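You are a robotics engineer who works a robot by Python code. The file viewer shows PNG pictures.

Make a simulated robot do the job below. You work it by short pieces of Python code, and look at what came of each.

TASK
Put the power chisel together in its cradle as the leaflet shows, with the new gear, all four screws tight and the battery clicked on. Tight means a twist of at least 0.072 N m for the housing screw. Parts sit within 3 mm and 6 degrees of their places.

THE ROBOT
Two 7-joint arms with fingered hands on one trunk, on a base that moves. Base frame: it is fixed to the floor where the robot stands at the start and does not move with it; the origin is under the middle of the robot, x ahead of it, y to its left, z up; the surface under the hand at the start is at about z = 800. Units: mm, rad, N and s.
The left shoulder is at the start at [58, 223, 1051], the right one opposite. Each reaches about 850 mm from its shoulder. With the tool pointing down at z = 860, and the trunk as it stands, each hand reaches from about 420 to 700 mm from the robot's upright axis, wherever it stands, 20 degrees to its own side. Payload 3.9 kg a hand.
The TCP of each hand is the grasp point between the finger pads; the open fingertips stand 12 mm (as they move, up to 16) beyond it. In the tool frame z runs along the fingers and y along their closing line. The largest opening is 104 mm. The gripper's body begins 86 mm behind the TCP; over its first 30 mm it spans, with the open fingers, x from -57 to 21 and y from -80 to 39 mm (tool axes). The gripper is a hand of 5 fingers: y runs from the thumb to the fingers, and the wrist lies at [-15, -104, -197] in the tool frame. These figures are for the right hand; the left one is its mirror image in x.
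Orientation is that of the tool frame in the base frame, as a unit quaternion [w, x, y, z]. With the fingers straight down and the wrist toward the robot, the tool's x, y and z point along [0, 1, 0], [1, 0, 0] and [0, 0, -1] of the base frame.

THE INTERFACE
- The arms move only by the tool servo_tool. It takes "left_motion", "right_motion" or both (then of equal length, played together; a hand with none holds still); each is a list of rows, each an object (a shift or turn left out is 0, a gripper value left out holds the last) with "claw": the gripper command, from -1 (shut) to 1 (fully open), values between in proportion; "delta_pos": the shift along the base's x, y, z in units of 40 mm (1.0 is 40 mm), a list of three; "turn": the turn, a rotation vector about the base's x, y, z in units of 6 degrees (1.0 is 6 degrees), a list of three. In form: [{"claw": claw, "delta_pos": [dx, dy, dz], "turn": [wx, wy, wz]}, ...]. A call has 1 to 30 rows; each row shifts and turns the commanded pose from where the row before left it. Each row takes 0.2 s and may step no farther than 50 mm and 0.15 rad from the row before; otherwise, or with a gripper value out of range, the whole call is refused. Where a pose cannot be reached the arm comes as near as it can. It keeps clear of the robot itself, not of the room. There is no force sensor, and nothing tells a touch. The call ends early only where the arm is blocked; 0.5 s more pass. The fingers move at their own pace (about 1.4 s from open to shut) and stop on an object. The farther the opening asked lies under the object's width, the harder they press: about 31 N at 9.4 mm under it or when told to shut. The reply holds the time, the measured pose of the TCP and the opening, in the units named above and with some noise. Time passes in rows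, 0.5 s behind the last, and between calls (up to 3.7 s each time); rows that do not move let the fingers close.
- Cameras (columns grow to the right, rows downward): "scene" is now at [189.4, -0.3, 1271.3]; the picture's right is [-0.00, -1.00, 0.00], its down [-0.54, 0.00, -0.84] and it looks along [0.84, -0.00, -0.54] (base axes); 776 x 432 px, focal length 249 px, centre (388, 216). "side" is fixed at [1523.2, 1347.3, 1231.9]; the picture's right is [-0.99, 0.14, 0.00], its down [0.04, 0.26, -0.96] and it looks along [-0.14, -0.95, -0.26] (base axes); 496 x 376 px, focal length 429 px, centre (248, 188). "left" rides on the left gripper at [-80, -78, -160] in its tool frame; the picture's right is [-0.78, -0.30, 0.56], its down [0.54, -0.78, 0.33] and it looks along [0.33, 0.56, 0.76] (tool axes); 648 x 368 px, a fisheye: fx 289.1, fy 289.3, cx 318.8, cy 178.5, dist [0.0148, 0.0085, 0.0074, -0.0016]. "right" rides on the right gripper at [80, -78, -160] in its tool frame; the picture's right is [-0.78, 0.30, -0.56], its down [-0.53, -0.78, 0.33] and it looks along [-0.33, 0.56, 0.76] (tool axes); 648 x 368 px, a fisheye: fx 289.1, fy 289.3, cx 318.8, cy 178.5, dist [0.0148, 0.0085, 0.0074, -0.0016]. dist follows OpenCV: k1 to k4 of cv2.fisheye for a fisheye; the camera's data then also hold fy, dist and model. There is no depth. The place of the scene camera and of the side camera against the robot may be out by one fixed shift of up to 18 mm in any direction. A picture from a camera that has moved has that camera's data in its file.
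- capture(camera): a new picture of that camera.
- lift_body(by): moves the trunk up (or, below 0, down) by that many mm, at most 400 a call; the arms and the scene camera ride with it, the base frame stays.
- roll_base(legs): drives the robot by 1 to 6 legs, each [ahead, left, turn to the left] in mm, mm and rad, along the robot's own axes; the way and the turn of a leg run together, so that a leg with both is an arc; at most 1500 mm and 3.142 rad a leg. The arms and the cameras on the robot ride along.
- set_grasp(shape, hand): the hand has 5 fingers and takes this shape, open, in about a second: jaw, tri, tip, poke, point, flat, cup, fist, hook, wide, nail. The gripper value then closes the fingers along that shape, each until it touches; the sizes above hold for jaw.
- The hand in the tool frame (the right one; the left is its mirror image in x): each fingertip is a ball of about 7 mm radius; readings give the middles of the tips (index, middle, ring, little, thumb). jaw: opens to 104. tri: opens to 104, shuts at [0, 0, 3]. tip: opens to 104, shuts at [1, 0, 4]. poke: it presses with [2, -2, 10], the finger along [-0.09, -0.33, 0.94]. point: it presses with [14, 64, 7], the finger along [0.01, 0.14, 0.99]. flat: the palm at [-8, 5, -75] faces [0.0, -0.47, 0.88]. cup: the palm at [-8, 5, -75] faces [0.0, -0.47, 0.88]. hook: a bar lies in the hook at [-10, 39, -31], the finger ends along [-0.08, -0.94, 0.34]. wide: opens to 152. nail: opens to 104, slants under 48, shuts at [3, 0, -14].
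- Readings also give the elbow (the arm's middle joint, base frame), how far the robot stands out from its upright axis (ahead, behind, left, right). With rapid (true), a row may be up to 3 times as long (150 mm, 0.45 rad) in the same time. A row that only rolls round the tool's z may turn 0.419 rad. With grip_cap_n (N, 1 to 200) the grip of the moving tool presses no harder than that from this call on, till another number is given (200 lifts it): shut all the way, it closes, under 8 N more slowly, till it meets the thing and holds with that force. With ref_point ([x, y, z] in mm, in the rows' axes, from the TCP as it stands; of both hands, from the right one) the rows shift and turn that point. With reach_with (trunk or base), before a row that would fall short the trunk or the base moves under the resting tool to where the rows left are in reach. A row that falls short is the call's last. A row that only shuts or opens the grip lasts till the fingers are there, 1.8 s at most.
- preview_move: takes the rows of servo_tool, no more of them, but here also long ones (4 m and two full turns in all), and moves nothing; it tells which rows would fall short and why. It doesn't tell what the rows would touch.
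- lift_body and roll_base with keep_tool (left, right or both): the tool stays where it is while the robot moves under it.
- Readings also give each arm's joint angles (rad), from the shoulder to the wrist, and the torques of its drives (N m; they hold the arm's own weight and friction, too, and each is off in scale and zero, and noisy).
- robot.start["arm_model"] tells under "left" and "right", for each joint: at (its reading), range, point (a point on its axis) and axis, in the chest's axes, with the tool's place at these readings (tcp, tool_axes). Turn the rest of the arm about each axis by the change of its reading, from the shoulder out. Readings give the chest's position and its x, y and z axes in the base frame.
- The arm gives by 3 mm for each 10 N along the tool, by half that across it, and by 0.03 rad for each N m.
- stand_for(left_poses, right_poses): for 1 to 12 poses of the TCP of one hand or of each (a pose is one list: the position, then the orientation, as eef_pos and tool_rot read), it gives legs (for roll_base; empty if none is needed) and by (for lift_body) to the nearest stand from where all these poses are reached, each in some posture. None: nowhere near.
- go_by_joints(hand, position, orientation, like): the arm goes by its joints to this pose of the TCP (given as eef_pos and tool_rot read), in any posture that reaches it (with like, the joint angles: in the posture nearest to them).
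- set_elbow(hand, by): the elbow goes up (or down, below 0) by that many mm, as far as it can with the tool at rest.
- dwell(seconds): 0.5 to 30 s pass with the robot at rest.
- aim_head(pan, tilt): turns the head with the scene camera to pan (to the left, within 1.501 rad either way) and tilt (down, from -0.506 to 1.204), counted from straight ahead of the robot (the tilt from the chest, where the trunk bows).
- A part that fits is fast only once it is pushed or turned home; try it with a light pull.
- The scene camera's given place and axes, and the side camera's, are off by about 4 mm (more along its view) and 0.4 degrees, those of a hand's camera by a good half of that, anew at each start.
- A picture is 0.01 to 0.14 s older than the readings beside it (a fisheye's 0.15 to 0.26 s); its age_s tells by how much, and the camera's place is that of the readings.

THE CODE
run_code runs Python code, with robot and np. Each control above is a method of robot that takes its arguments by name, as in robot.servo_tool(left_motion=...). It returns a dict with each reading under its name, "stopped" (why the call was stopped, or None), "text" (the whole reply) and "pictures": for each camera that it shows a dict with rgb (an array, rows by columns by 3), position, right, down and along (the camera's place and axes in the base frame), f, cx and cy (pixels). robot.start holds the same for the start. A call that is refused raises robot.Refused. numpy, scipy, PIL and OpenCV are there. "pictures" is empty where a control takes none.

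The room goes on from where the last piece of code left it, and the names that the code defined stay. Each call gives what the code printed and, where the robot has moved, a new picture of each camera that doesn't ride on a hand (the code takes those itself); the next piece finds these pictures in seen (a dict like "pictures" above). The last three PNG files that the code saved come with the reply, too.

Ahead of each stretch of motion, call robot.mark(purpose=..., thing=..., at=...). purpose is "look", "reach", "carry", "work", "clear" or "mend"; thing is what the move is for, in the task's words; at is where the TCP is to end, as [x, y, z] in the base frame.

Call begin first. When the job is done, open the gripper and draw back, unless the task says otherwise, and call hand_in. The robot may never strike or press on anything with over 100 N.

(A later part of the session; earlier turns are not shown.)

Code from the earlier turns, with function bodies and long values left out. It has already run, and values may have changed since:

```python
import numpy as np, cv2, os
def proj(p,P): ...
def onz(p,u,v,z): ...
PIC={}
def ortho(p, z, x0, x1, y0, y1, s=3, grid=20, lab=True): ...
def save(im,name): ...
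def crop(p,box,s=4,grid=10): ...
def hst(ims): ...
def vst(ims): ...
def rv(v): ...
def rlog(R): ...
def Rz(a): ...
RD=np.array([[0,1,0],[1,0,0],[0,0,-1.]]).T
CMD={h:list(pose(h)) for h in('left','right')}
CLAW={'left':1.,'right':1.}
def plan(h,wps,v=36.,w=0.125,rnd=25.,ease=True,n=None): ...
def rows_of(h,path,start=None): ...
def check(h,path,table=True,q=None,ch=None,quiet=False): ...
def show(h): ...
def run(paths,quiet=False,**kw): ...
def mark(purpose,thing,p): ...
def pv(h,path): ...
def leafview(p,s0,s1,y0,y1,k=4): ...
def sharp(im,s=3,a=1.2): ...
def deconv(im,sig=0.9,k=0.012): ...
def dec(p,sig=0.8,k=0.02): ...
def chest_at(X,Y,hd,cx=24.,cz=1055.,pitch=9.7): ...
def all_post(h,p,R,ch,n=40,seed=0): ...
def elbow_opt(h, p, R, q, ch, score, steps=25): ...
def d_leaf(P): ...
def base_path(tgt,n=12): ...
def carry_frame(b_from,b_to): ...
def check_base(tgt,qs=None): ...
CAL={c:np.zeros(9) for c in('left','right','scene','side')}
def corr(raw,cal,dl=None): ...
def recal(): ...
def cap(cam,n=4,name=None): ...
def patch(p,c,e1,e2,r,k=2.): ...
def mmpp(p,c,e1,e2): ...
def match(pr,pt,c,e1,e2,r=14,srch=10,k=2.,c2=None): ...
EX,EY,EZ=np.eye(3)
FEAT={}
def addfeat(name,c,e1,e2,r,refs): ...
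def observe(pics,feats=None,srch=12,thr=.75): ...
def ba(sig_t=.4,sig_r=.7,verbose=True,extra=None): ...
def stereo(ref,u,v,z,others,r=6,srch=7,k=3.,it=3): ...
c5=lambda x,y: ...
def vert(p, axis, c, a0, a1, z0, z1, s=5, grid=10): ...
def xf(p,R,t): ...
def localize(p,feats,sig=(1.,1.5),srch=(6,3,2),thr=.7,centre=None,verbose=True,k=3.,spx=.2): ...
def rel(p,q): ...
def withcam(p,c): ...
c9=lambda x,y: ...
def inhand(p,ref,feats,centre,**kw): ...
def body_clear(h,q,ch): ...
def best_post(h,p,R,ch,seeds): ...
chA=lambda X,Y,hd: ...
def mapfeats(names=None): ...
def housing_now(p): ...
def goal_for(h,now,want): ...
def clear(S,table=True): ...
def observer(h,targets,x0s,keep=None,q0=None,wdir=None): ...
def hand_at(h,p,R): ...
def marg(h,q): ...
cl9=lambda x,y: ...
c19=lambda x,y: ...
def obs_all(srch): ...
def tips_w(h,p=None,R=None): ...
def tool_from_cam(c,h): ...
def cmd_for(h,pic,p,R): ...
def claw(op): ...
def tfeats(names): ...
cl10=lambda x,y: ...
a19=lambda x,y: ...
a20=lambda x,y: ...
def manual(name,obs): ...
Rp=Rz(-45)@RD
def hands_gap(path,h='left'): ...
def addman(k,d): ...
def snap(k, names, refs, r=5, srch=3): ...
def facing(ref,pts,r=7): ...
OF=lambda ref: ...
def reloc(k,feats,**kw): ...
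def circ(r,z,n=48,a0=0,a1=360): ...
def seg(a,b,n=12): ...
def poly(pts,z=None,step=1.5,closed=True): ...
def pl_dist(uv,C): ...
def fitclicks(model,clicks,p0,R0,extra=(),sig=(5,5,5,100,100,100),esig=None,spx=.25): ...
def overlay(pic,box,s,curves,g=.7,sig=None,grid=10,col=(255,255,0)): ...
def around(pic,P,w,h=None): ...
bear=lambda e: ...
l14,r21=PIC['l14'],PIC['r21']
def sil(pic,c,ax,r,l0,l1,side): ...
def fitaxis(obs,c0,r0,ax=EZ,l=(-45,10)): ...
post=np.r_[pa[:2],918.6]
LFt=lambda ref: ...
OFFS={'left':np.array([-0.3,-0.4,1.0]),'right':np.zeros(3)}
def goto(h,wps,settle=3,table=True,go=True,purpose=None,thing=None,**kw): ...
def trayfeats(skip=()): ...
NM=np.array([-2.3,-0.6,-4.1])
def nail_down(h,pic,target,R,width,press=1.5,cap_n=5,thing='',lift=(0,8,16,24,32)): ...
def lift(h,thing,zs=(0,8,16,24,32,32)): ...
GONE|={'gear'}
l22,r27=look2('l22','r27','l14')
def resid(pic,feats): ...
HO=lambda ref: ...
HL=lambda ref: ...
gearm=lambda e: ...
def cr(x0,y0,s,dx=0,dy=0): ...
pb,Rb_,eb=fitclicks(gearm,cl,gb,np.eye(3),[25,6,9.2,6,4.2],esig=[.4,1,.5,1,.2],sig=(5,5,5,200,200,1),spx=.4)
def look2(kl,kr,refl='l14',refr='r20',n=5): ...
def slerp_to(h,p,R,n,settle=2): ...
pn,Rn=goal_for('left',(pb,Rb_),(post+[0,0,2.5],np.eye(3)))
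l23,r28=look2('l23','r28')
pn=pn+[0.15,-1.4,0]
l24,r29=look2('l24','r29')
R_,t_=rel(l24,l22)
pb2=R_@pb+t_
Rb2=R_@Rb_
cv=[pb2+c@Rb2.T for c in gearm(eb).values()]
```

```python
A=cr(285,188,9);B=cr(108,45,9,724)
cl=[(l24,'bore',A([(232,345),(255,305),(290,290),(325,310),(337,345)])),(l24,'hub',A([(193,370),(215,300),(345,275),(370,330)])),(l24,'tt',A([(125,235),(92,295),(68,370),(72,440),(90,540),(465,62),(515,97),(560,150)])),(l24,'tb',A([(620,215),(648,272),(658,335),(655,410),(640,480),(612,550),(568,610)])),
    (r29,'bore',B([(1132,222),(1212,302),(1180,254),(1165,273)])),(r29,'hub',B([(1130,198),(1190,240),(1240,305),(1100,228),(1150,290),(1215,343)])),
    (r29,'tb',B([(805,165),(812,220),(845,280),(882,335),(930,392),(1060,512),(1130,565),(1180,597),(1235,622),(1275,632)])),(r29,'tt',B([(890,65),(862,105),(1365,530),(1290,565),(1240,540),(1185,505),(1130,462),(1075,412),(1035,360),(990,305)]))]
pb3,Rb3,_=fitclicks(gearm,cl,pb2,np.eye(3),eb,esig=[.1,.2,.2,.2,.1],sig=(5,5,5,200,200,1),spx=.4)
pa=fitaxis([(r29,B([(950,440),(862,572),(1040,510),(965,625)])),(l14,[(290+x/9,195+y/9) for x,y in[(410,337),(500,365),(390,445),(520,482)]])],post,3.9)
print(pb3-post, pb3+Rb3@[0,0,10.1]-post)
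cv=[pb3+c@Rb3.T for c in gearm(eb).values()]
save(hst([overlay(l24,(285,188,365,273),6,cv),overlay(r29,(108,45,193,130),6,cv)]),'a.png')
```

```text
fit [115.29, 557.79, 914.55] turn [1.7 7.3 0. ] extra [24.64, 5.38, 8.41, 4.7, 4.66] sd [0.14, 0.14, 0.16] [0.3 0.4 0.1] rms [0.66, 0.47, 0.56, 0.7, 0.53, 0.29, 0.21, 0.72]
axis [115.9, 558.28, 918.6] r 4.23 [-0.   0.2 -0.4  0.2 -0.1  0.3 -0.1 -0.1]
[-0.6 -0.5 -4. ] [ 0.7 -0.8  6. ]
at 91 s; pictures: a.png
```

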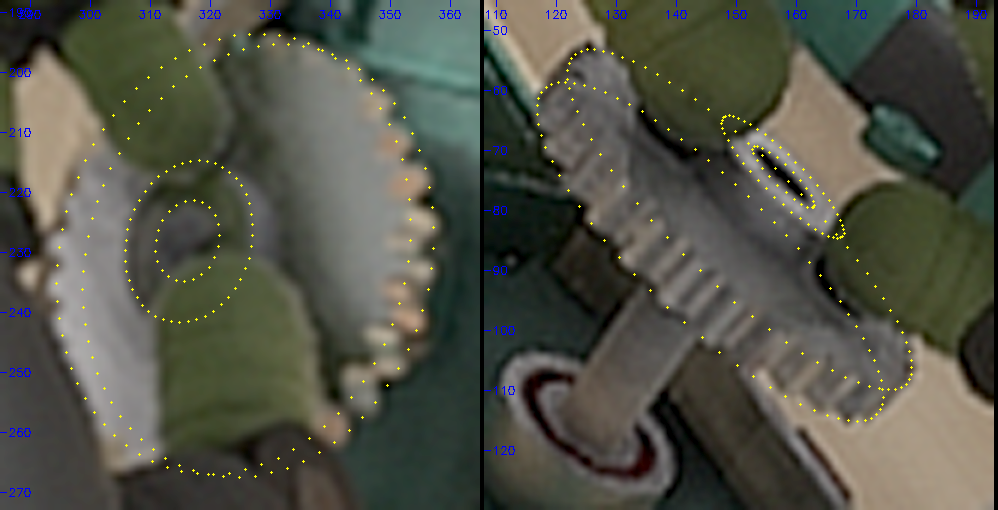

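```python
c_=pb3+Rb3@[0,0,2.]; Rc=rv(np.radians([-1.9,-6.3,0]))
pn=c_+[0.25,0.3,0]+Rc@(CMD['left'][0]-c_); Rn=Rc@CMD['left'][1]
mark('carry','new gear',pn+[0,0,-24])
path=slerp_to('left',pn,Rn,3,0)+[(pn+[0,0,z],Rn,-1) for z in(-1.5,-4,-7,-9,-9,-9)]
r=run({'left':path})
l25,r30=look2('l25','r30')
R_,t_=rel(l25,l24); pb2=R_@pb3+t_; Rb2=R_@Rb3; print(pb2-post,np.degrees(rlog(Rb2)))
cv=[pb2+c@Rb2.T for c in gearm(eb).values()]
save(hst([overlay(l25,(280,180,370,275),5,cv),overlay(r30,(95,40,195,145),5,cv)]),'a.png')
```

```text
left at [116.6 560.2 904.3] rot [  3.6  -2.3 -44.6] err [-0.4 -0.3 -0.6] [-0.01, -0.24, 0.23] open 11.0 q [ 73.  11. -90. 100.  34. -86.  79.] elbow [ 192.  900. 1111.] t 92.8
localize 12 of 14 med 0.14 max 1.08 shift [-1.1 -0.3  1.5] mrad [-0.7 -0.7 -7.1]
localize 12 of 13 med 0.28 max 1.35 shift [-1.2  0.3  1.3] mrad [ 2.3 -0.  -5.2]
[ -0.4  -0.6 -13.7] [-0.   1.1 -0.1]
at 93 s; pictures: scene, side, a.png
```

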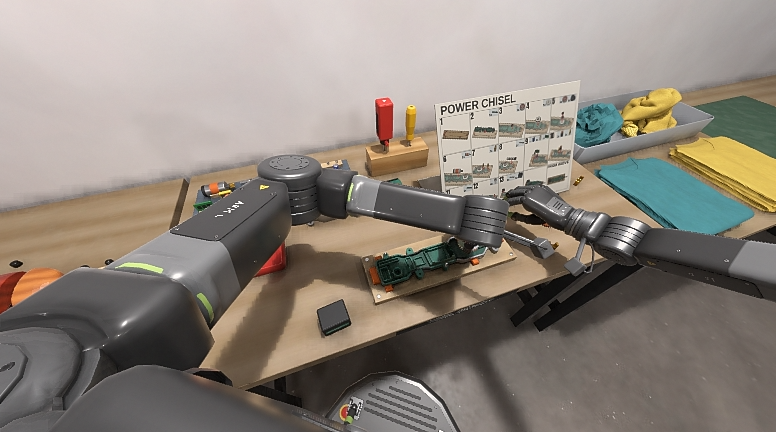

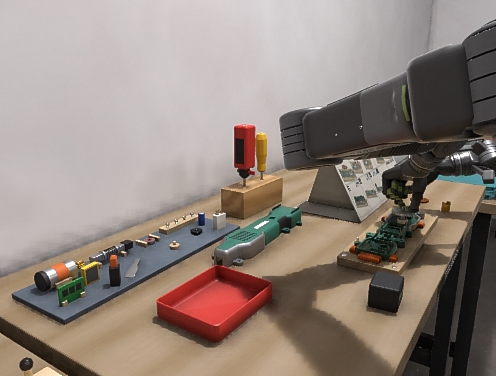

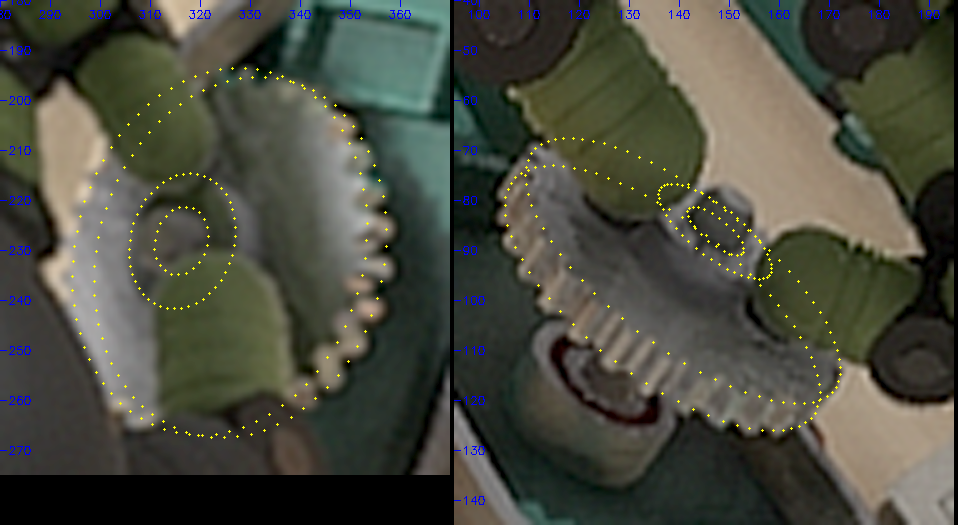

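```python
pn=pn+[0.2,0.3,0]
r=run({'left':[(pn+[0,0,z],Rn,-1) for z in(-13,-18,-22,-24.5)]})
mark('clear','new gear',pn+[0,0,25])
r=run({'left':[(pn+[0,0,-24.5],Rn,claw(30))]},quiet=True)
l26,r31=look2('l26','r31',n=3)
gz=post+[0,0,-29.5]
cv=[gz+c for c in gearm(eb).values()]
save(hst([overlay(l26,(280,180,370,275),5,cv),overlay(r31,(80,60,190,165),5,cv)]),'a.png')
save(hst([ortho(dec(PIC[k],1.),874.5,465,503,830,870,14,5) for k in('l9','l10','l19')]),'b.png')
```

```text
left at [117.6 559.6 890.8] rot [  3.6  -2.3 -44.6] err [ 0.3 -1.2  1.4] [-0.01, -0.24, 0.23] open 11.1 q [ 71.  11. -91.  99.  32. -85.  79.] elbow [ 191.  902. 1102.] t 93.9
localize 10 of 14 med 0.15 max 1.0 shift [-1.4 -0.2  1.7] mrad [-0.5 -2.3 -6.3]
localize 10 of 13 med 0.3 max 1.26 shift [-1.9  0.6  2.4] mrad [ 0.2  0.7 -2.2]
at 95 s; pictures: scene, side, a.png, b.png
```

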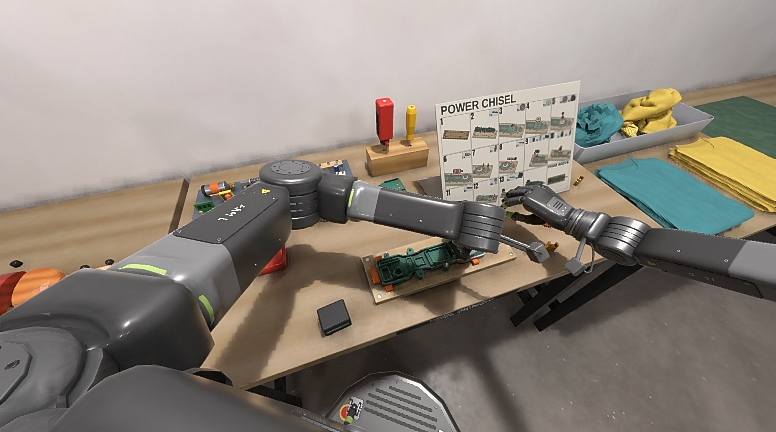

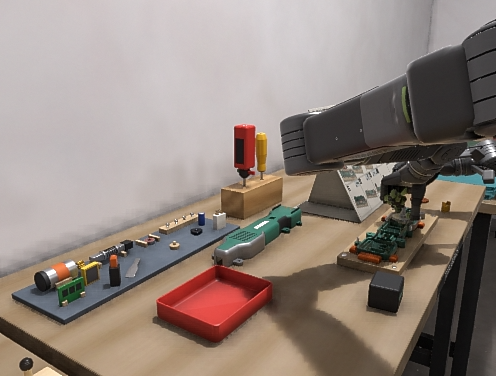

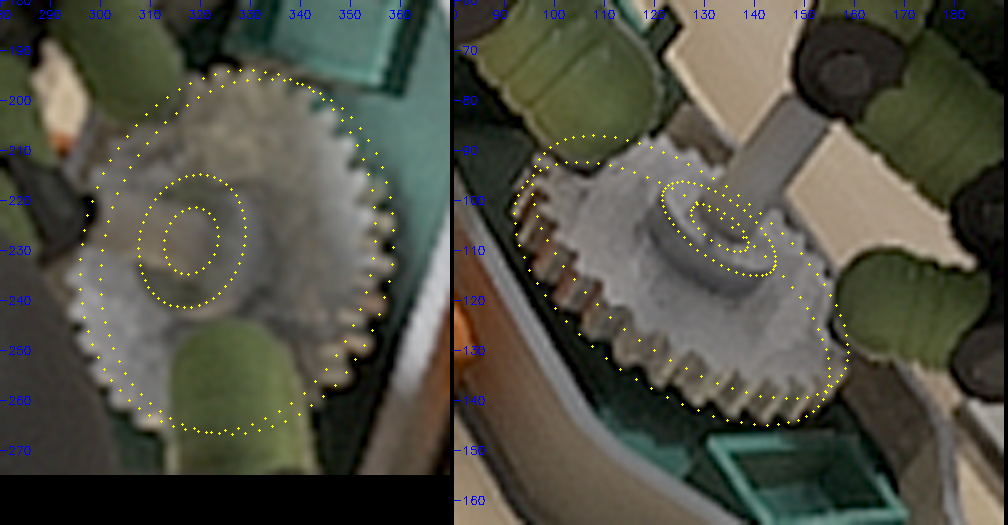

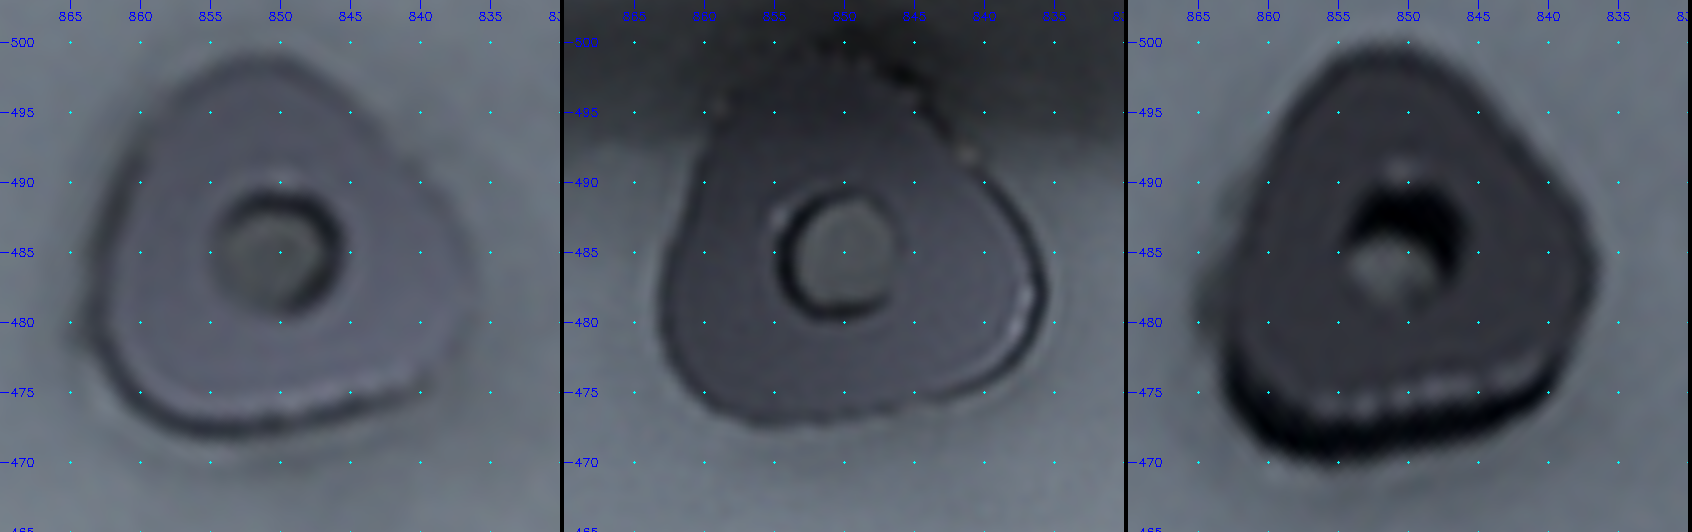

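```python
def camo(e,z): t=np.linspace(0,2*np.pi,61); r_=e[0]+e[1]*np.cos(3*t); return np.c_[r_*np.cos(t),r_*np.sin(t),np.full(61,z)]
camm=lambda e:dict(top=camo(e,e[2]),bot=camo(e,0),bore=circ(e[3],e[2],24))
def oc(pic,z,x1,y1,s,dx=0,dy=0): return lambda pts:proj(pic,np.array([[x1-(y-dy)/s,y1-(x-dx)/s,z] for x,y in pts]))
o9=oc(PIC['l9'],874.5,503,870,14); o10=oc(PIC['l10'],874.5,503,870,14,564); o19=oc(PIC['l19'],874.5,503,870,14,1128)
cl=[(PIC['l9'],'top',o9([(180,92),(255,50),(330,80),(400,160),(470,250),(478,320),(420,390)])),(PIC['l9'],'bore',o9([(275,188),(345,250),(280,318),(212,255)])),
    (PIC['l10'],'top',o10([(657,320),(668,240),(722,105),(665,365),(705,412),(780,430),(900,410)])),(PIC['l10'],'bore',o10([(778,255),(840,188),(835,322),(903,255)])),
    (PIC['l19'],'top',o19([(1290,110),(1380,45),(1450,65),(1520,140),(1590,230),(1597,280),(1240,260)])),(PIC['l19'],'bore',o19([(1400,182),(1467,245),(1345,240)]))]
pc,Rc_,ec=fitclicks(camm,cl,np.array([484.5,850.3,867.5]),Rz(10),[13,1.6,7,4.5],esig=[1,1,.3,.5],sig=(5,5,.5,1,1,300),spx=.3)
print(np.degrees(rlog(Rc_)))
```

```text
fit [484.66, 850.24, 867.83] turn [ 0.  -0.  -0.1] extra [13.1, 1.72, 7.11, 4.65] sd [0.08, 0.07, 0.34] [0.1 0.1 0.9] rms [0.28, 0.22, 0.34, 0.35, 0.47, 0.39]
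[ 0.  -0.   9.9]
at 95 s; pictures: none, as the robot has not moved
```

```python
Rg=Rz(9.9)@RD; cpin=pc+Rz(9.9)@[1.7,0,0]; cpin[2]=867.7
OFFS['left']=np.array([0.3,-0.6,0.6])
ph=cpin+[0,0,14]-Rg@NM-OFFS['left']
path=goto('left',[(CMD['left'][0]+[0,0,52],Rp,claw(30),24),([200,640,965],Rz(-35)@RD,claw(33)),(ph+[-25,-15,55],Rg,claw(35)),(ph+[0,0,12],Rg,None,22),(ph,Rg,None,8)],purpose='reach',thing='cam',settle=3)
l27=cap('left',5,'l27'); r32=cap('right',6,'r32'); reloc('r32',HO('r20'),srch=(4,2),sig=(2.5,5),spx=.1)
reloc('l27',trayfeats(),srch=(5,2),sig=(1.5,2)); pt,Rt=tool_from_cam(l27,'left'); print(pt-CMD['left'][0],pt+Rt@NM-cpin)
save(hst([overlay(l27,(270,170,400,300),5,[pc+c@Rc_.T for c in camm(ec).values()]),overlay(r32,(85,65,175,155),7,[gz+c for c in gearm(eb).values()]+[post+circ(3.9,0,20)])]),'a.png')
```

```text
left 23 rows; ik err 0.0 q [ 68.  48. -79.  75.  40. -72.  81.] {'cradle': (12.0, 0, 0), 'lid': (38.0, 18, 19), 'table': (23.0, 0, 19)}
left at [485.3 853.4 876.4] rot [-0.  -0.1  9.7] err [-0.9 -0.1 -0.6] [-0.04, -0.11, -0.16] open 34.0 q [ 69.  49. -79.  77.  40. -72.  81.] elbow [ 224. 1109. 1129.] t 100.9
localize 12 of 14 med 0.05 max 0.6 shift [-0.7 -0.4  1.2] mrad [-0.2  2.1  0.5]
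localize 7 of 16 med 0.28 max 1.36 shift [ 0.8 -0.1  0.9] mrad [-1.2 -0.1 -1.1]
[ 0.9 -0.1  1.2] [ 0.6  0.5 14.6]
at 101 s; pictures: scene, side, a.png
```

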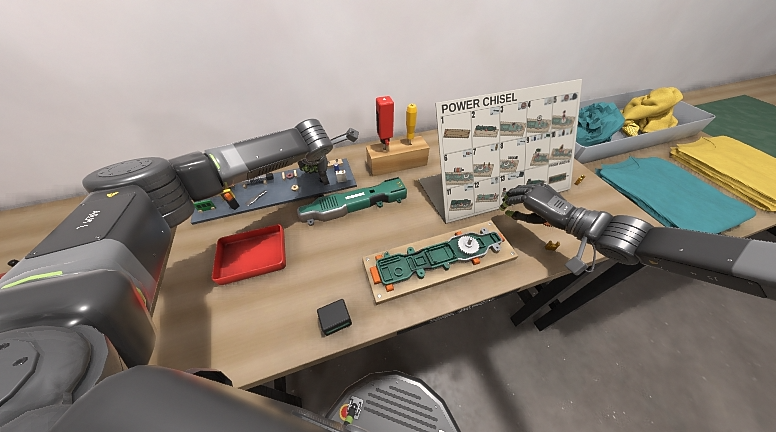

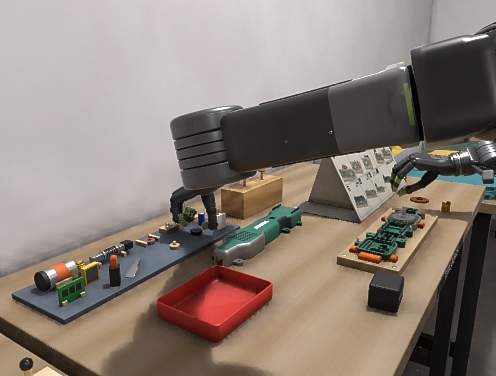

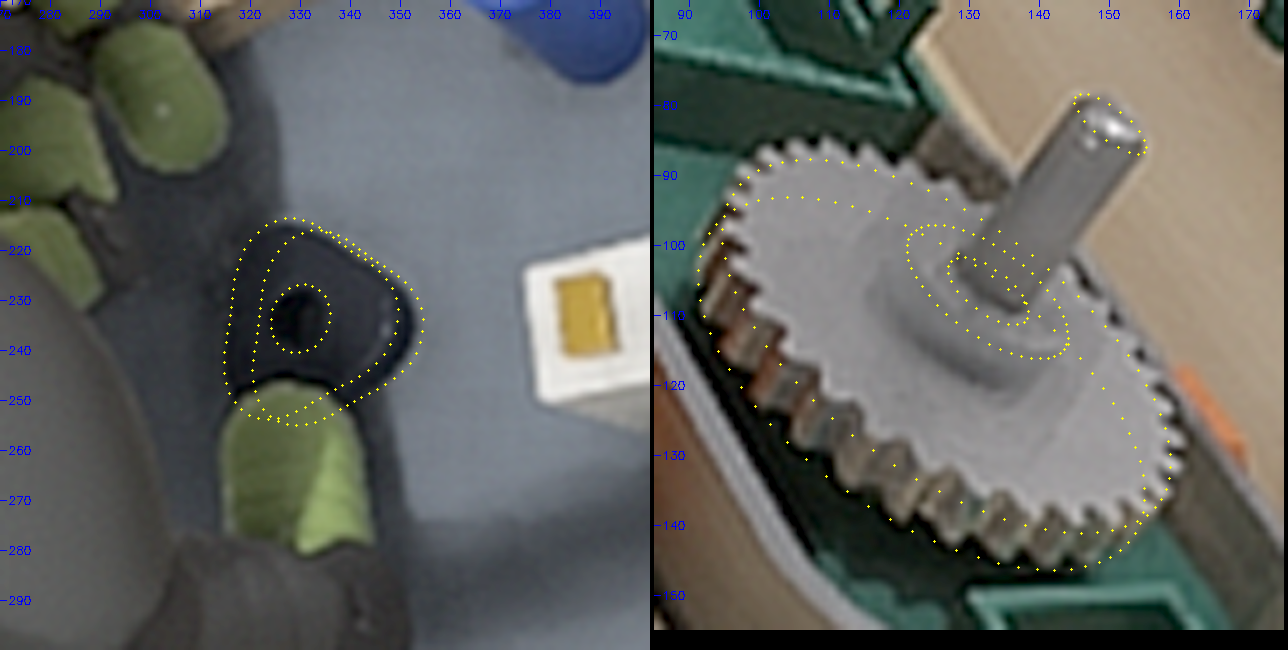

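```python
pg3=nail_down('left',l27,cpin+[-0.3,0.6,0],Rg,26,cap_n=6,thing='cam')
lift('left','cam',(0,0,8,16,24,32))
l28=cap('left',4,'l28')
save(overlay(l28,(270,170,390,290),5,[],grid=0),'a.png')
GONE|={'cam'}
```

```text
left at [483.8 852.5 862.8] rot [ 0.  -0.3  9.7] err [-1.5 -1.1  1.9] [0.03, -0.25, -0.16] open 33.8 q [ 67.  48. -79.  76.  39. -71.  82.] elbow [ 221. 1103. 1116.] t 101.8
left at [485.6 852.8 864. ] rot [-0.1 -0.3  9.7] err [ 0.3 -0.8  3.1] [-0.11, -0.33, -0.16] open 25.7 q [ 67.  48. -79.  76.  39. -71.  82.] elbow [ 221. 1103. 1116.] t 102.5
[[-3.3, 18.4, -13.9], [9.5, -3.7, -46.3], [25.4, -7.3, -54.8], [35.1, -8.6, -61.7], [-2.2, -20.9, -14.6]]
left at [484.5 852.3 894. ] rot [ 0.1 -0.   9.7] err [-0.8 -1.2  1.1] [0.11, -0.04, -0.16] open 24.2 q [ 70.  49. -78.  78.  41. -74.  81.] elbow [ 226. 1109. 1135.] t 104.1
[[-1.4, 19.1, -13.8], [9.2, -3.2, -53.7], [25.7, -6.1, -60.0], [36.3, -7.5, -67.7], [-1.9, -19.9, -14.7]]
at 104 s; pictures: scene, side, a.png
```

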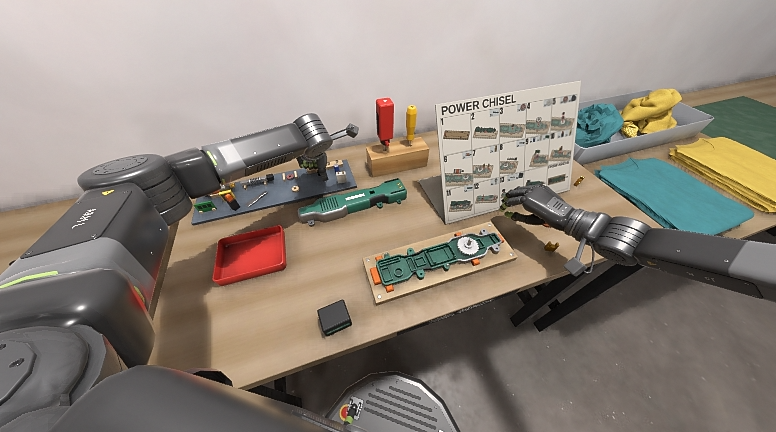

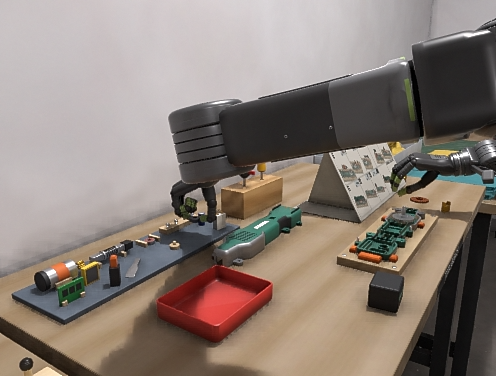

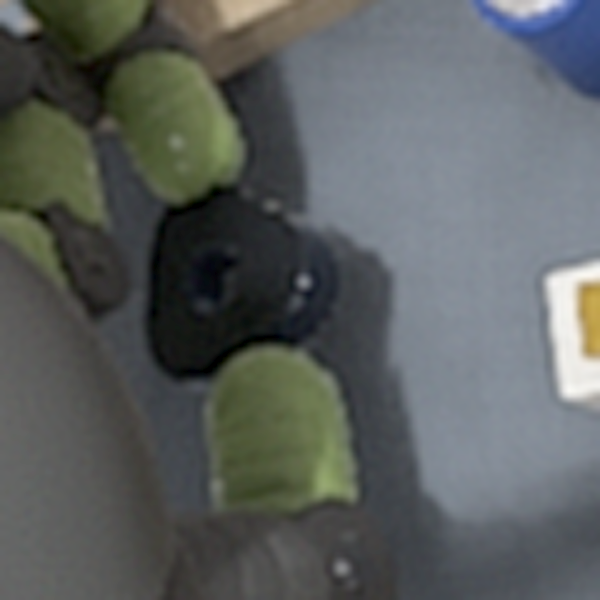

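```python
Rp9=Rz(-90)@RD; ct=np.array([-2.0,-2.2,-5.]); php=post+[0,0,7]-Rp9@ct-np.array([0,0,0.5])
path=goto('left',[([455,825,960],Rz(2)@RD,-1,30),([160,600,965],Rz(-85)@RD,-1),(php+[0,0,10],Rp9,-1,22),(php,Rp9,-1,7)],settle=4,purpose='carry',thing='cam')
cap('left',6,'l29'); cap('right',6,'r33'); l29,r33=PIC['l29'],PIC['r33']
HO2=lambda:HO('r32'); reloc('r33',HO('r32'),srch=(4,2),sig=(2.5,5),spx=.1)
HL2=lambda:HL('l14')+HL('r19')+[(PIC['r19'],FEAT[n]['P'],EY,EX,FEAT[n]['r']) for n in('h_h2','h_h3','h_cap','h_fil','h_term')]
reloc('l29',HL2(),srch=(4,2),sig=(2,3),spx=.15)
pt,Rt=tool_from_cam(l29,'left'); gb=pt+Rt@ct; print(gb-post)
save(vst([crop(l29,(0,0,648,368),1.6,0),hst([overlay(l29,(285,190,365,270),9,[post+circ(3.9,z,20) for z in(0,-18.6)],g=.5),overlay(r33,(115,35,195,115),9,[post+circ(3.9,0,20)],g=.5)])]),'a.png')
```

```text
left 25 rows; ik err 0.0 q [ 74.  21. -85.  97.  60. -55.  24.] {'cradle': (34.0, 0, 20), 'lid': (46.0, 16, 0), 'table': (48.0, 0, 0)}
left at [119.3 556.7 920.4] rot [ -0.1   0.2 -90. ] err [1.4 0.6 0.3] [0.07, 0.15, 0.01] open 24.1 q [ 74.  22. -85.  97.  60. -55.  24.] elbow [ 216.  955. 1123.] t 109.8
localize 11 of 14 med 0.11 max 0.36 shift [-0.3 -0.4  0.5] mrad [-1.  -0.3 -2.2]
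localize 7 of 31 med 0.64 max 1.83 shift [-0.1 -1.4 -1.3] mrad [-0.3  0.  -2. ]
[ 2.1 -3.1  4.9]
at 110 s; pictures: scene, side, a.png
```

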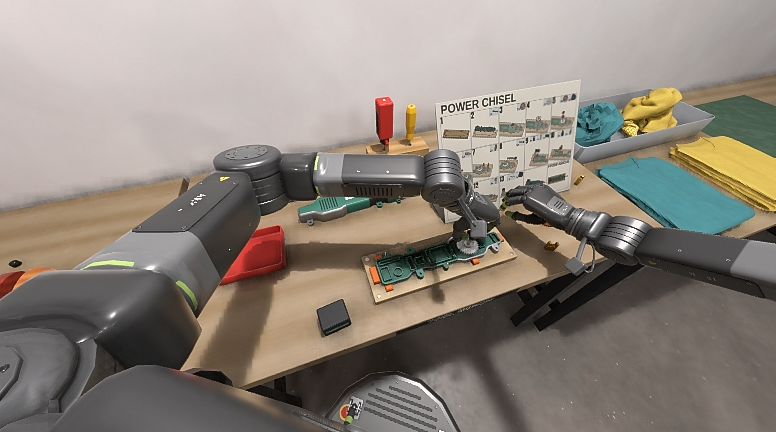

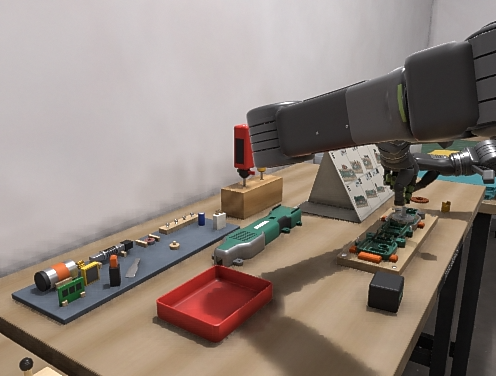

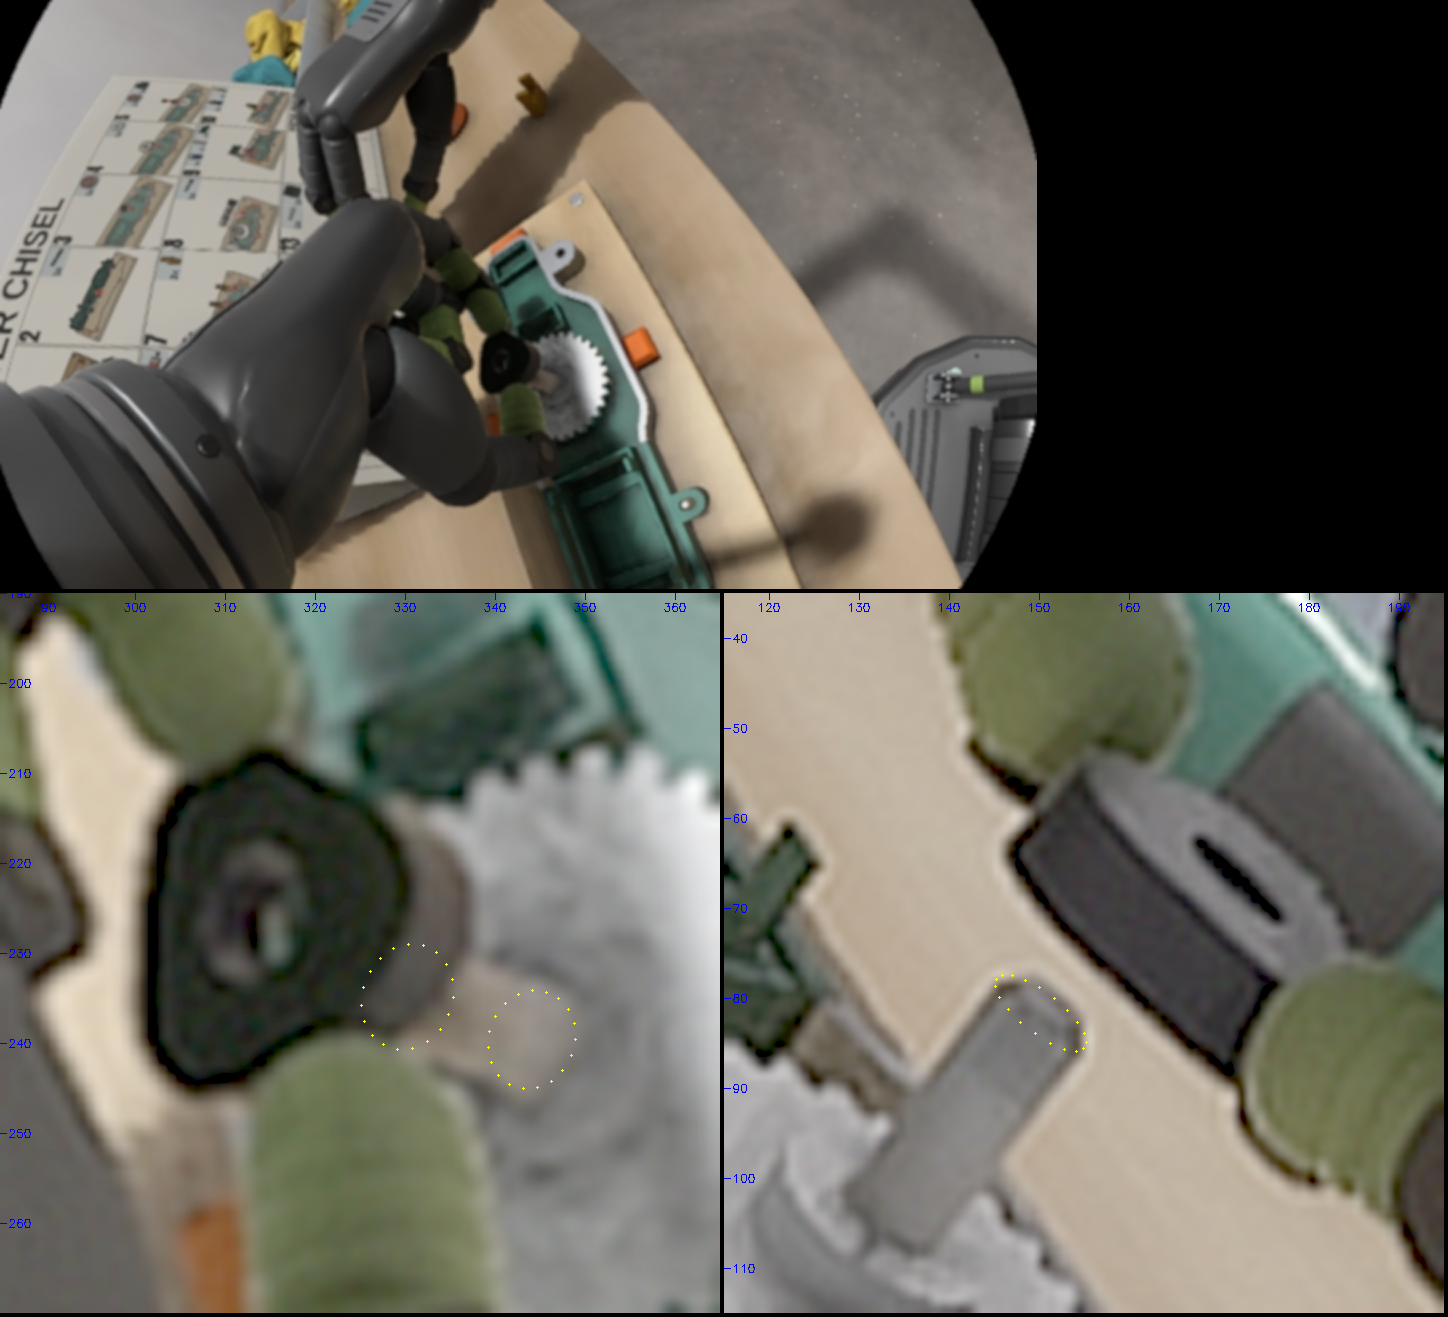

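```python
A=cr(285,190,9,0,593);B=cr(115,35,9,724,593)
cl=[(l29,'top',A([(260,752),(330,785),(395,840),(410,890),(385,955),(330,1015),(250,1075),(200,1088),(160,1060),(146,990),(148,880),(165,805)])),(l29,'bot',A([(440,830),(470,900),(455,985),(400,1030)])),(l29,'bore',A([(255,840),(302,905),(250,985),(203,930)])),
    (r33,'top',B([(1090,752),(1140,762),(1200,785),(1270,840),(1325,905),(1345,950),(1280,985),(1215,925),(1140,850),(1085,785)])),(r33,'bot',B([(1010,850),(1040,905),(1110,975),(1180,1040),(1235,1078)])),(r33,'bore',B([(1197,838),(1285,922)]))]
pb,Rb_,e_=fitclicks(camm,cl,gb,Rz(-90),ec,esig=[.2,.1,.5,.2],sig=(5,5,5,200,200,200),spx=.4)
pa=fitaxis([(r33,B([(985,990),(845,1195),(1078,1062),(945,1238)])),(l29,A([(475,957),(545,978),(435,1062),(520,1097)]))],post,4)
print(pb-pa,np.degrees(rlog(Rb_@Rz(90))))
cv=[pb+c@Rb_.T for c in camm(e_).values()]+[pa+circ(4,z,20) for z in(0,-18.6)]+[pa+[0,0,-29]+gearm(eb)['tt']]
save(hst([overlay(l29,(285,190,390,285),7,cv,g=.5),overlay(r33,(115,35,195,115),7,cv,g=.5)]),'a.png')
```

```text
fit [116.74, 554.73, 927.54] turn [3.7 2.  7.7] extra [11.66, 1.46, 7.07, 4.83] sd [0.17, 0.13, 0.13] [0.6 0.6 1.6] rms [0.53, 0.68, 0.63, 0.57, 0.18, 1.14]
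axis [115.75, 558.09, 918.6] r 4.19 [ 0.   0.7 -0.2 -0.4  0.1  0.7  0.1 -0.9]
[ 1.  -3.4  8.9] [3.7 2.  7.7]
at 110 s; pictures: a.png
```

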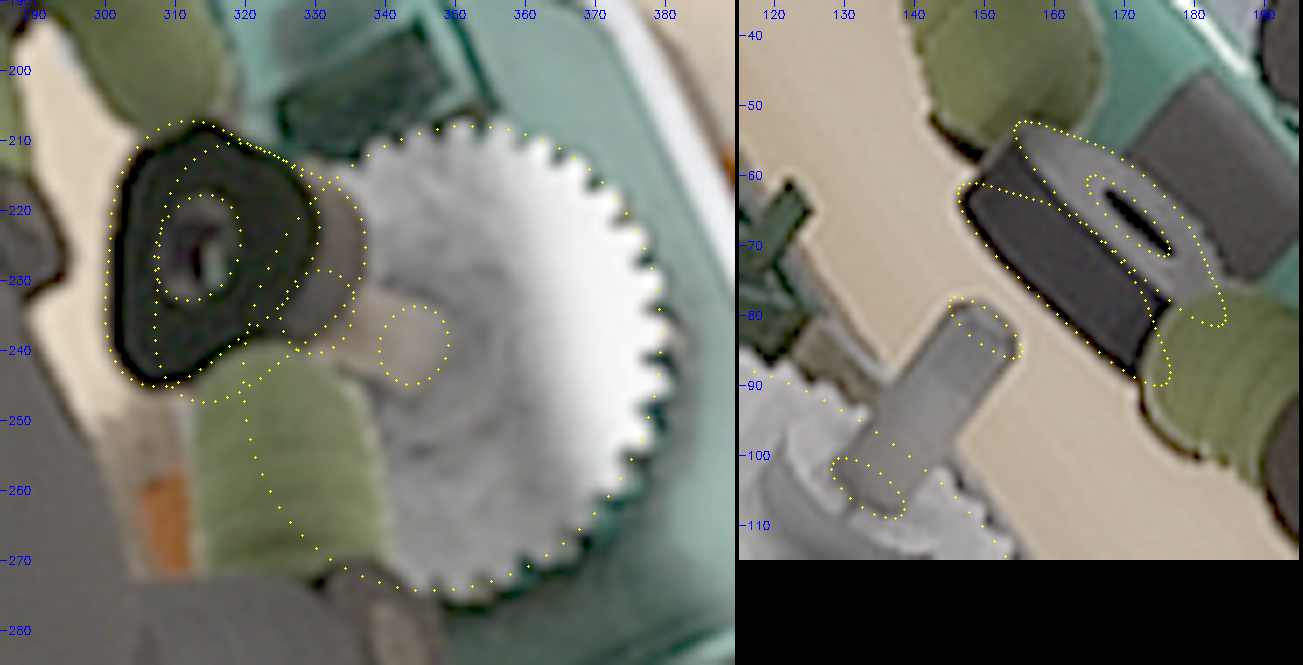

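```python
pn,Rn=goal_for('left',(pb,Rb_),(pa+[0,0,2.5],Rz(-90)))
mark('carry','cam',pn)
r=run({'left':slerp_to('left',pn,Rn,3,3)})
def HLs(ref,extra=()):
    return [(PIC[ref],np.array(P,float),EY,EX,7) for P in [FEAT[n]['P'] for n in('m_h1','m_h4','m_nf','m_nr','m_ff','m_p2','m_dw')]+[[88,597,891],[103,473,891],[129,473,891],[84,528,891],[98,513,891],[97,600,889],[98,660,889],[83.7,693,891],[83,583,891]]+list(extra)]
def look2(kl,kr,refl,refr='r32',n=5):
    cap('left',n,kl); cap('right',n,kr)
    reloc(kr,HO(refr),srch=(4,2),sig=(2.5,5),spx=.1); reloc(kl,HLs(refl),srch=(4,2),sig=(2.5,4),spx=.1); return PIC[kl],PIC[kr]
l30,r34=look2('l30','r34','l29')
R_,t_=rel(l30,l29); pb2=R_@pb+t_; Rb2=R_@Rb_; print(pb2-pa,np.degrees(rlog(Rb2@Rz(90))))
cv=[pb2+c@Rb2.T for c in camm(e_).values()]+[pa+circ(4,z,20) for z in(-18.6,)]
save(hst([overlay(l30,(285,190,365,270),8,cv,g=.5),overlay(r34,(115,40,195,120),8,cv,g=.5)]),'a.png')
```

```text
left at [117.7 558.5 913.3] rot [ -1.8  -4.6 -97.8] err [ 0.4 -0.2 -0.3] [-0.3, 0.24, -0.12] open 24.1 q [ 73.  24. -86.  98.  62. -49.  14.] elbow [ 218.  966. 1116.] t 111.1
localize 11 of 14 med 0.12 max 0.49 shift [-0.6 -0.3  0.8] mrad [-2.1  0.6 -3.3]
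localize 10 of 16 med 0.57 max 1.42 shift [ 1.5 -0.8 -2.3] mrad [ 0.7 -0.3  1.2]
[0.9 0.3 2.5] [-0.  -0.1  0.1]
at 111 s; pictures: scene, side, a.png
```

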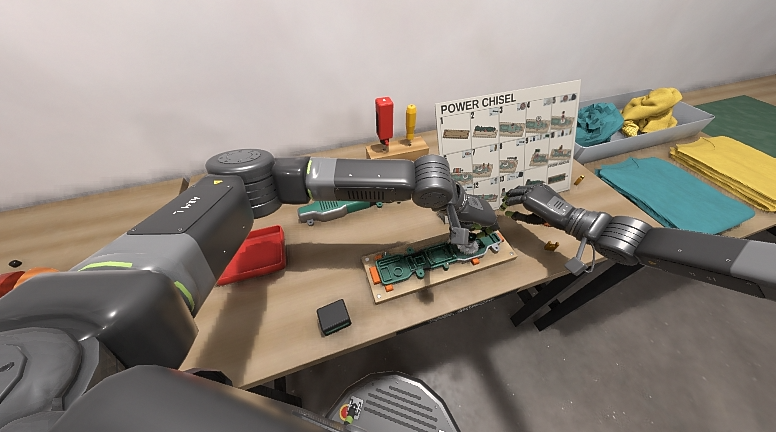

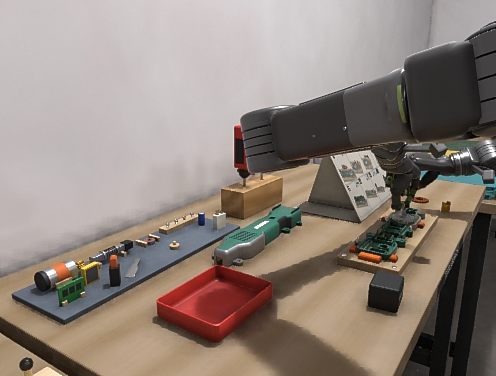

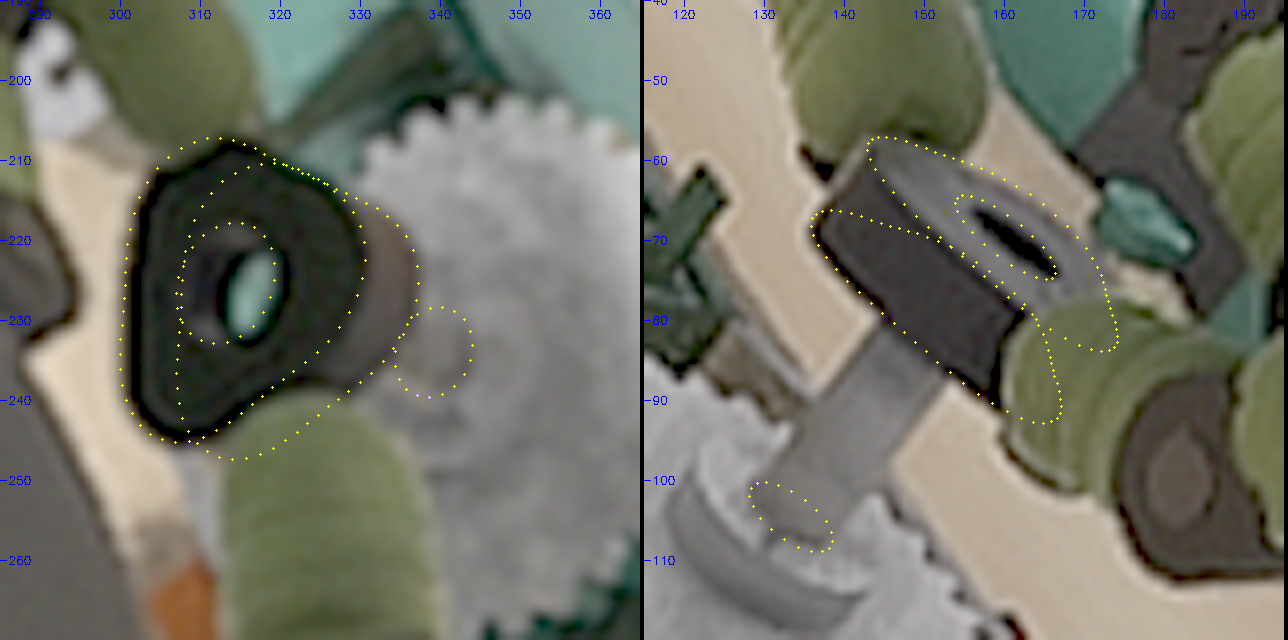

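```python
def GF(ref,c,z=895.,angs=range(120,300,25)): return [(PIC[ref],np.array([c[0]+22.5*np.cos(np.radians(a)),c[1]+22.5*np.sin(np.radians(a)),z]),EY,EX,6) for a in angs]
PIC['l30'].update(corr(PIC['l30']['raw'],CAL['left']))
F=GF('l29',pa)+[(l29,np.array(P,float),EY,EX,7) for P in [FEAT['m_h1']['P'],FEAT['m_dw']['P']-[0,0,9],[88,597,891],[103,473,891],[84,528,891],[98,513,891],[83,583,891]]]
reloc('l30',F,srch=(4,2),sig=(2.5,3),spx=.1); print(resid(l30,F))
R_,t_=rel(l30,l29); print(R_@pb+t_-pa)
pts=lambda e:dict(mid=np.array([0,0,3.55]),top=np.array([0,0,7.1]))
pbb,_,_=fitclicks(pts,[(l30,'mid',[(316.4,225.9)]),(r34,'top',[(161.75,70.6)])],pb2,np.eye(3),sig=(5,5,5,1,1,1)); print(pbb-pa)
```

```text
localize 13 of 15 med 0.31 max 0.84 shift [ 1.6 -0.8 -1.7] mrad [2.2 0.5 1.4]
[([105.0, 578.0, 895.0], [0.7, 0.4]), ([97.0, 571.0, 895.0], [0.5, 0.2]), ([94.0, 562.0, 895.0], [0.2, -0.2]), ([94.0, 552.0, 895.0], [0.5, -0.6]), ([99.0, 544.0, 895.0], [0.1, -0.1]), ([106.0, 538.0, 895.0], [-0.0, -0.4]), ([89.0, 496.0, 891.0], [-0.4, 0.1]), ([83.0, 629.0, 892.0], [-0.0, -0.0]), ([88.0, 597.0, 891.0], [-0.0, 0.2]), ([103.0, 473.0, 891.0], [0.2, 0.8]), ([84.0, 528.0, 891.0], [0.0, -0.0]), ([98.0, 513.0, 891.0], [-0.1, 0.0]), ([83.0, 583.0, 891.0], [-0.2, 0.2])]
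[0.9 0.6 2.9]
fit [117.0, 557.55, 921.1] turn [0. 0. 0.] extra [] sd [0.19, 0.15, 0.16] [0.1 0.1 0.1] rms [0.27, 0.26]
[ 1.3 -0.5  2.5]
at 111 s; pictures: none, as the robot has not moved
```

```python
pn=pn+[-1.2,0.35,0]
mark('carry','cam',pn+[0,0,-21])
r=run({'left':[(pn+[0,0,z],Rn,-1) for z in(0,0,-1.5,-3,-5,-7,-9,-9,-9)]})
l31,r35=look2('l31','r35','l30',n=3)
cv=[pa+[0,0,-6.5]+c@Rz(-90).T for c in camm(e_).values()]
save(hst([overlay(l31,(285,190,365,270),6,cv,g=.5),overlay(r35,(105,50,185,130),6,cv,g=.5)]),'a.png')
```

```text
left at [115.5 557.9 904.6] rot [ -1.6  -4.5 -97.8] err [-0.6 -1.3 -0. ] [-0.16, 0.17, -0.11] open 24.1 q [ 72.  24. -86.  98.  60. -49.  15.] elbow [ 216.  968. 1114.] t 113.0
localize 11 of 14 med 0.12 max 0.95 shift [-0.4 -0.2  0.6] mrad [-2.   0.3 -3.1]
localize 10 of 16 med 0.13 max 0.44 shift [ 1.5 -1.9 -0.8] mrad [-1.4  0.5 -0.1]
at 113 s; pictures: scene, side, a.png
```

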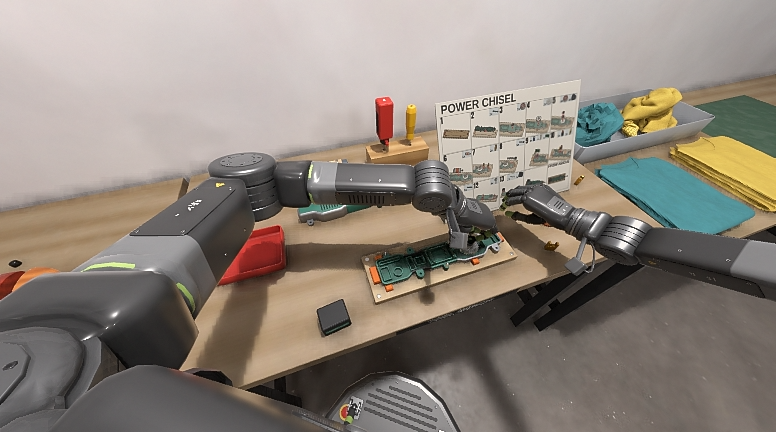

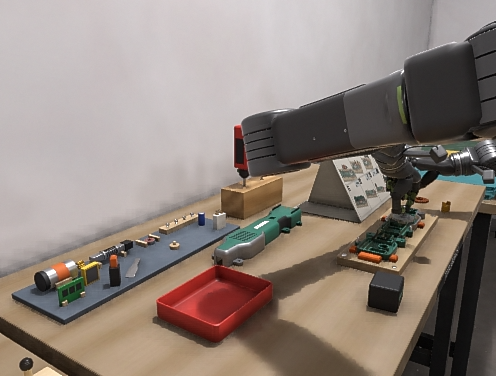

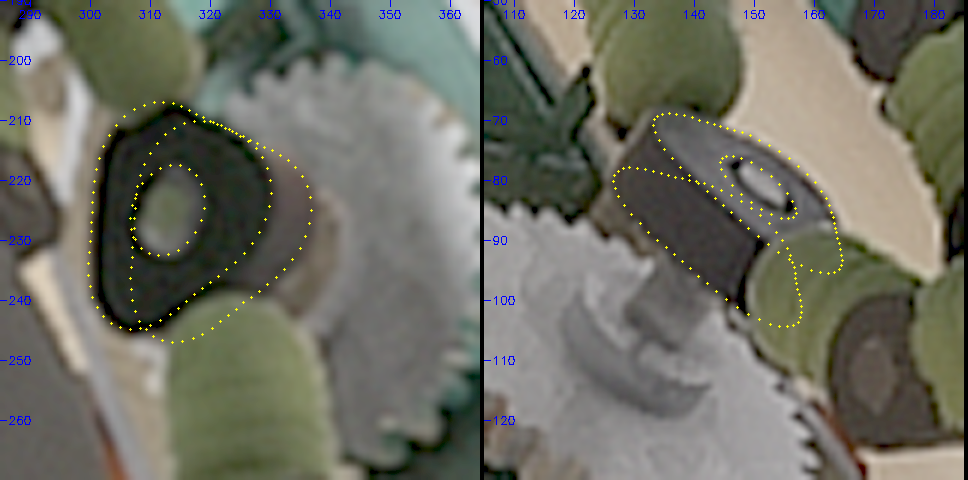

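```python
r=run({'left':[(pn+[0,0,z],Rn,-1) for z in(-13,-17,-20.3)]},quiet=True)
mark('clear','cam',pn+[0,0,25])
r=run({'left':[(pn+[0,0,-20.3],Rn,claw(37))]},quiet=True)
b2=onz(PIC['l9'],*cl9(734,1216),874.8); print(b2); b2[2]=867.7
Rg=Rz(-9)@RD; ph=b2+[0,0,15]-Rg@NM-OFFS['left']
path=goto('left',[(CMD['left'][0]+[0,0,48],Rn,claw(37),24),([200,650,965],Rz(-75)@RD,claw(33)),(ph+[-30,-25,55],Rg,claw(31)),(ph+[0,0,12],Rg,None,22),(ph,Rg,None,8)],purpose='reach',thing='second bearing',settle=3)
l32=cap('left',5,'l32'); r36=cap('right',6,'r36'); reloc('r36',HO('r32'),srch=(4,2),sig=(2.5,5),spx=.1)
reloc('l32',trayfeats(),srch=(5,2),sig=(1.5,2)); pt,Rt=tool_from_cam(l32,'left'); print(pt-CMD['left'][0],pt+Rt@NM-b2)
save(hst([overlay(l32,(270,170,400,300),5,[b2+c for c in bear([10.9,7.5,9,6.2,4.3]).values()]),overlay(r36,(95,65,175,145),8,[post+[0,0,-18.6]+c@Rz(-90).T for c in camm(e_).values()]+[post+circ(3.9,0,20)])]),'a.png')
```

```text
[530.  949.4 874.8]
left 26 rows; ik err 0.0 q [ 67.  61. -79.  71.  55. -49.  48.] {'cradle': (15.0, 16, 0), 'lid': (47.0, 16, 15), 'table': (24.0, 0, 22)}
left at [530.3 953.  878.4] rot [ 0.2 -0.3 -9.1] err [-0.3  0.9  0.4] [0.19, -0.37, -0.11] open 32.3 q [ 67.  62. -79.  72.  54. -49.  49.] elbow [ 204. 1178. 1147.] t 121.5
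localize 13 of 14 med 0.07 max 0.2 shift [-0.4  0.1  0.2] mrad [ 0.2  3.5 -1. ]
localize 10 of 15 med 0.42 max 1.01 shift [0.9 2.1 0.2] mrad [ 1.5 -1.2 -0.4]
[1.2 2.  0.6] [ 0.8  2.6 15. ]
at 122 s; pictures: scene, side, a.png
```

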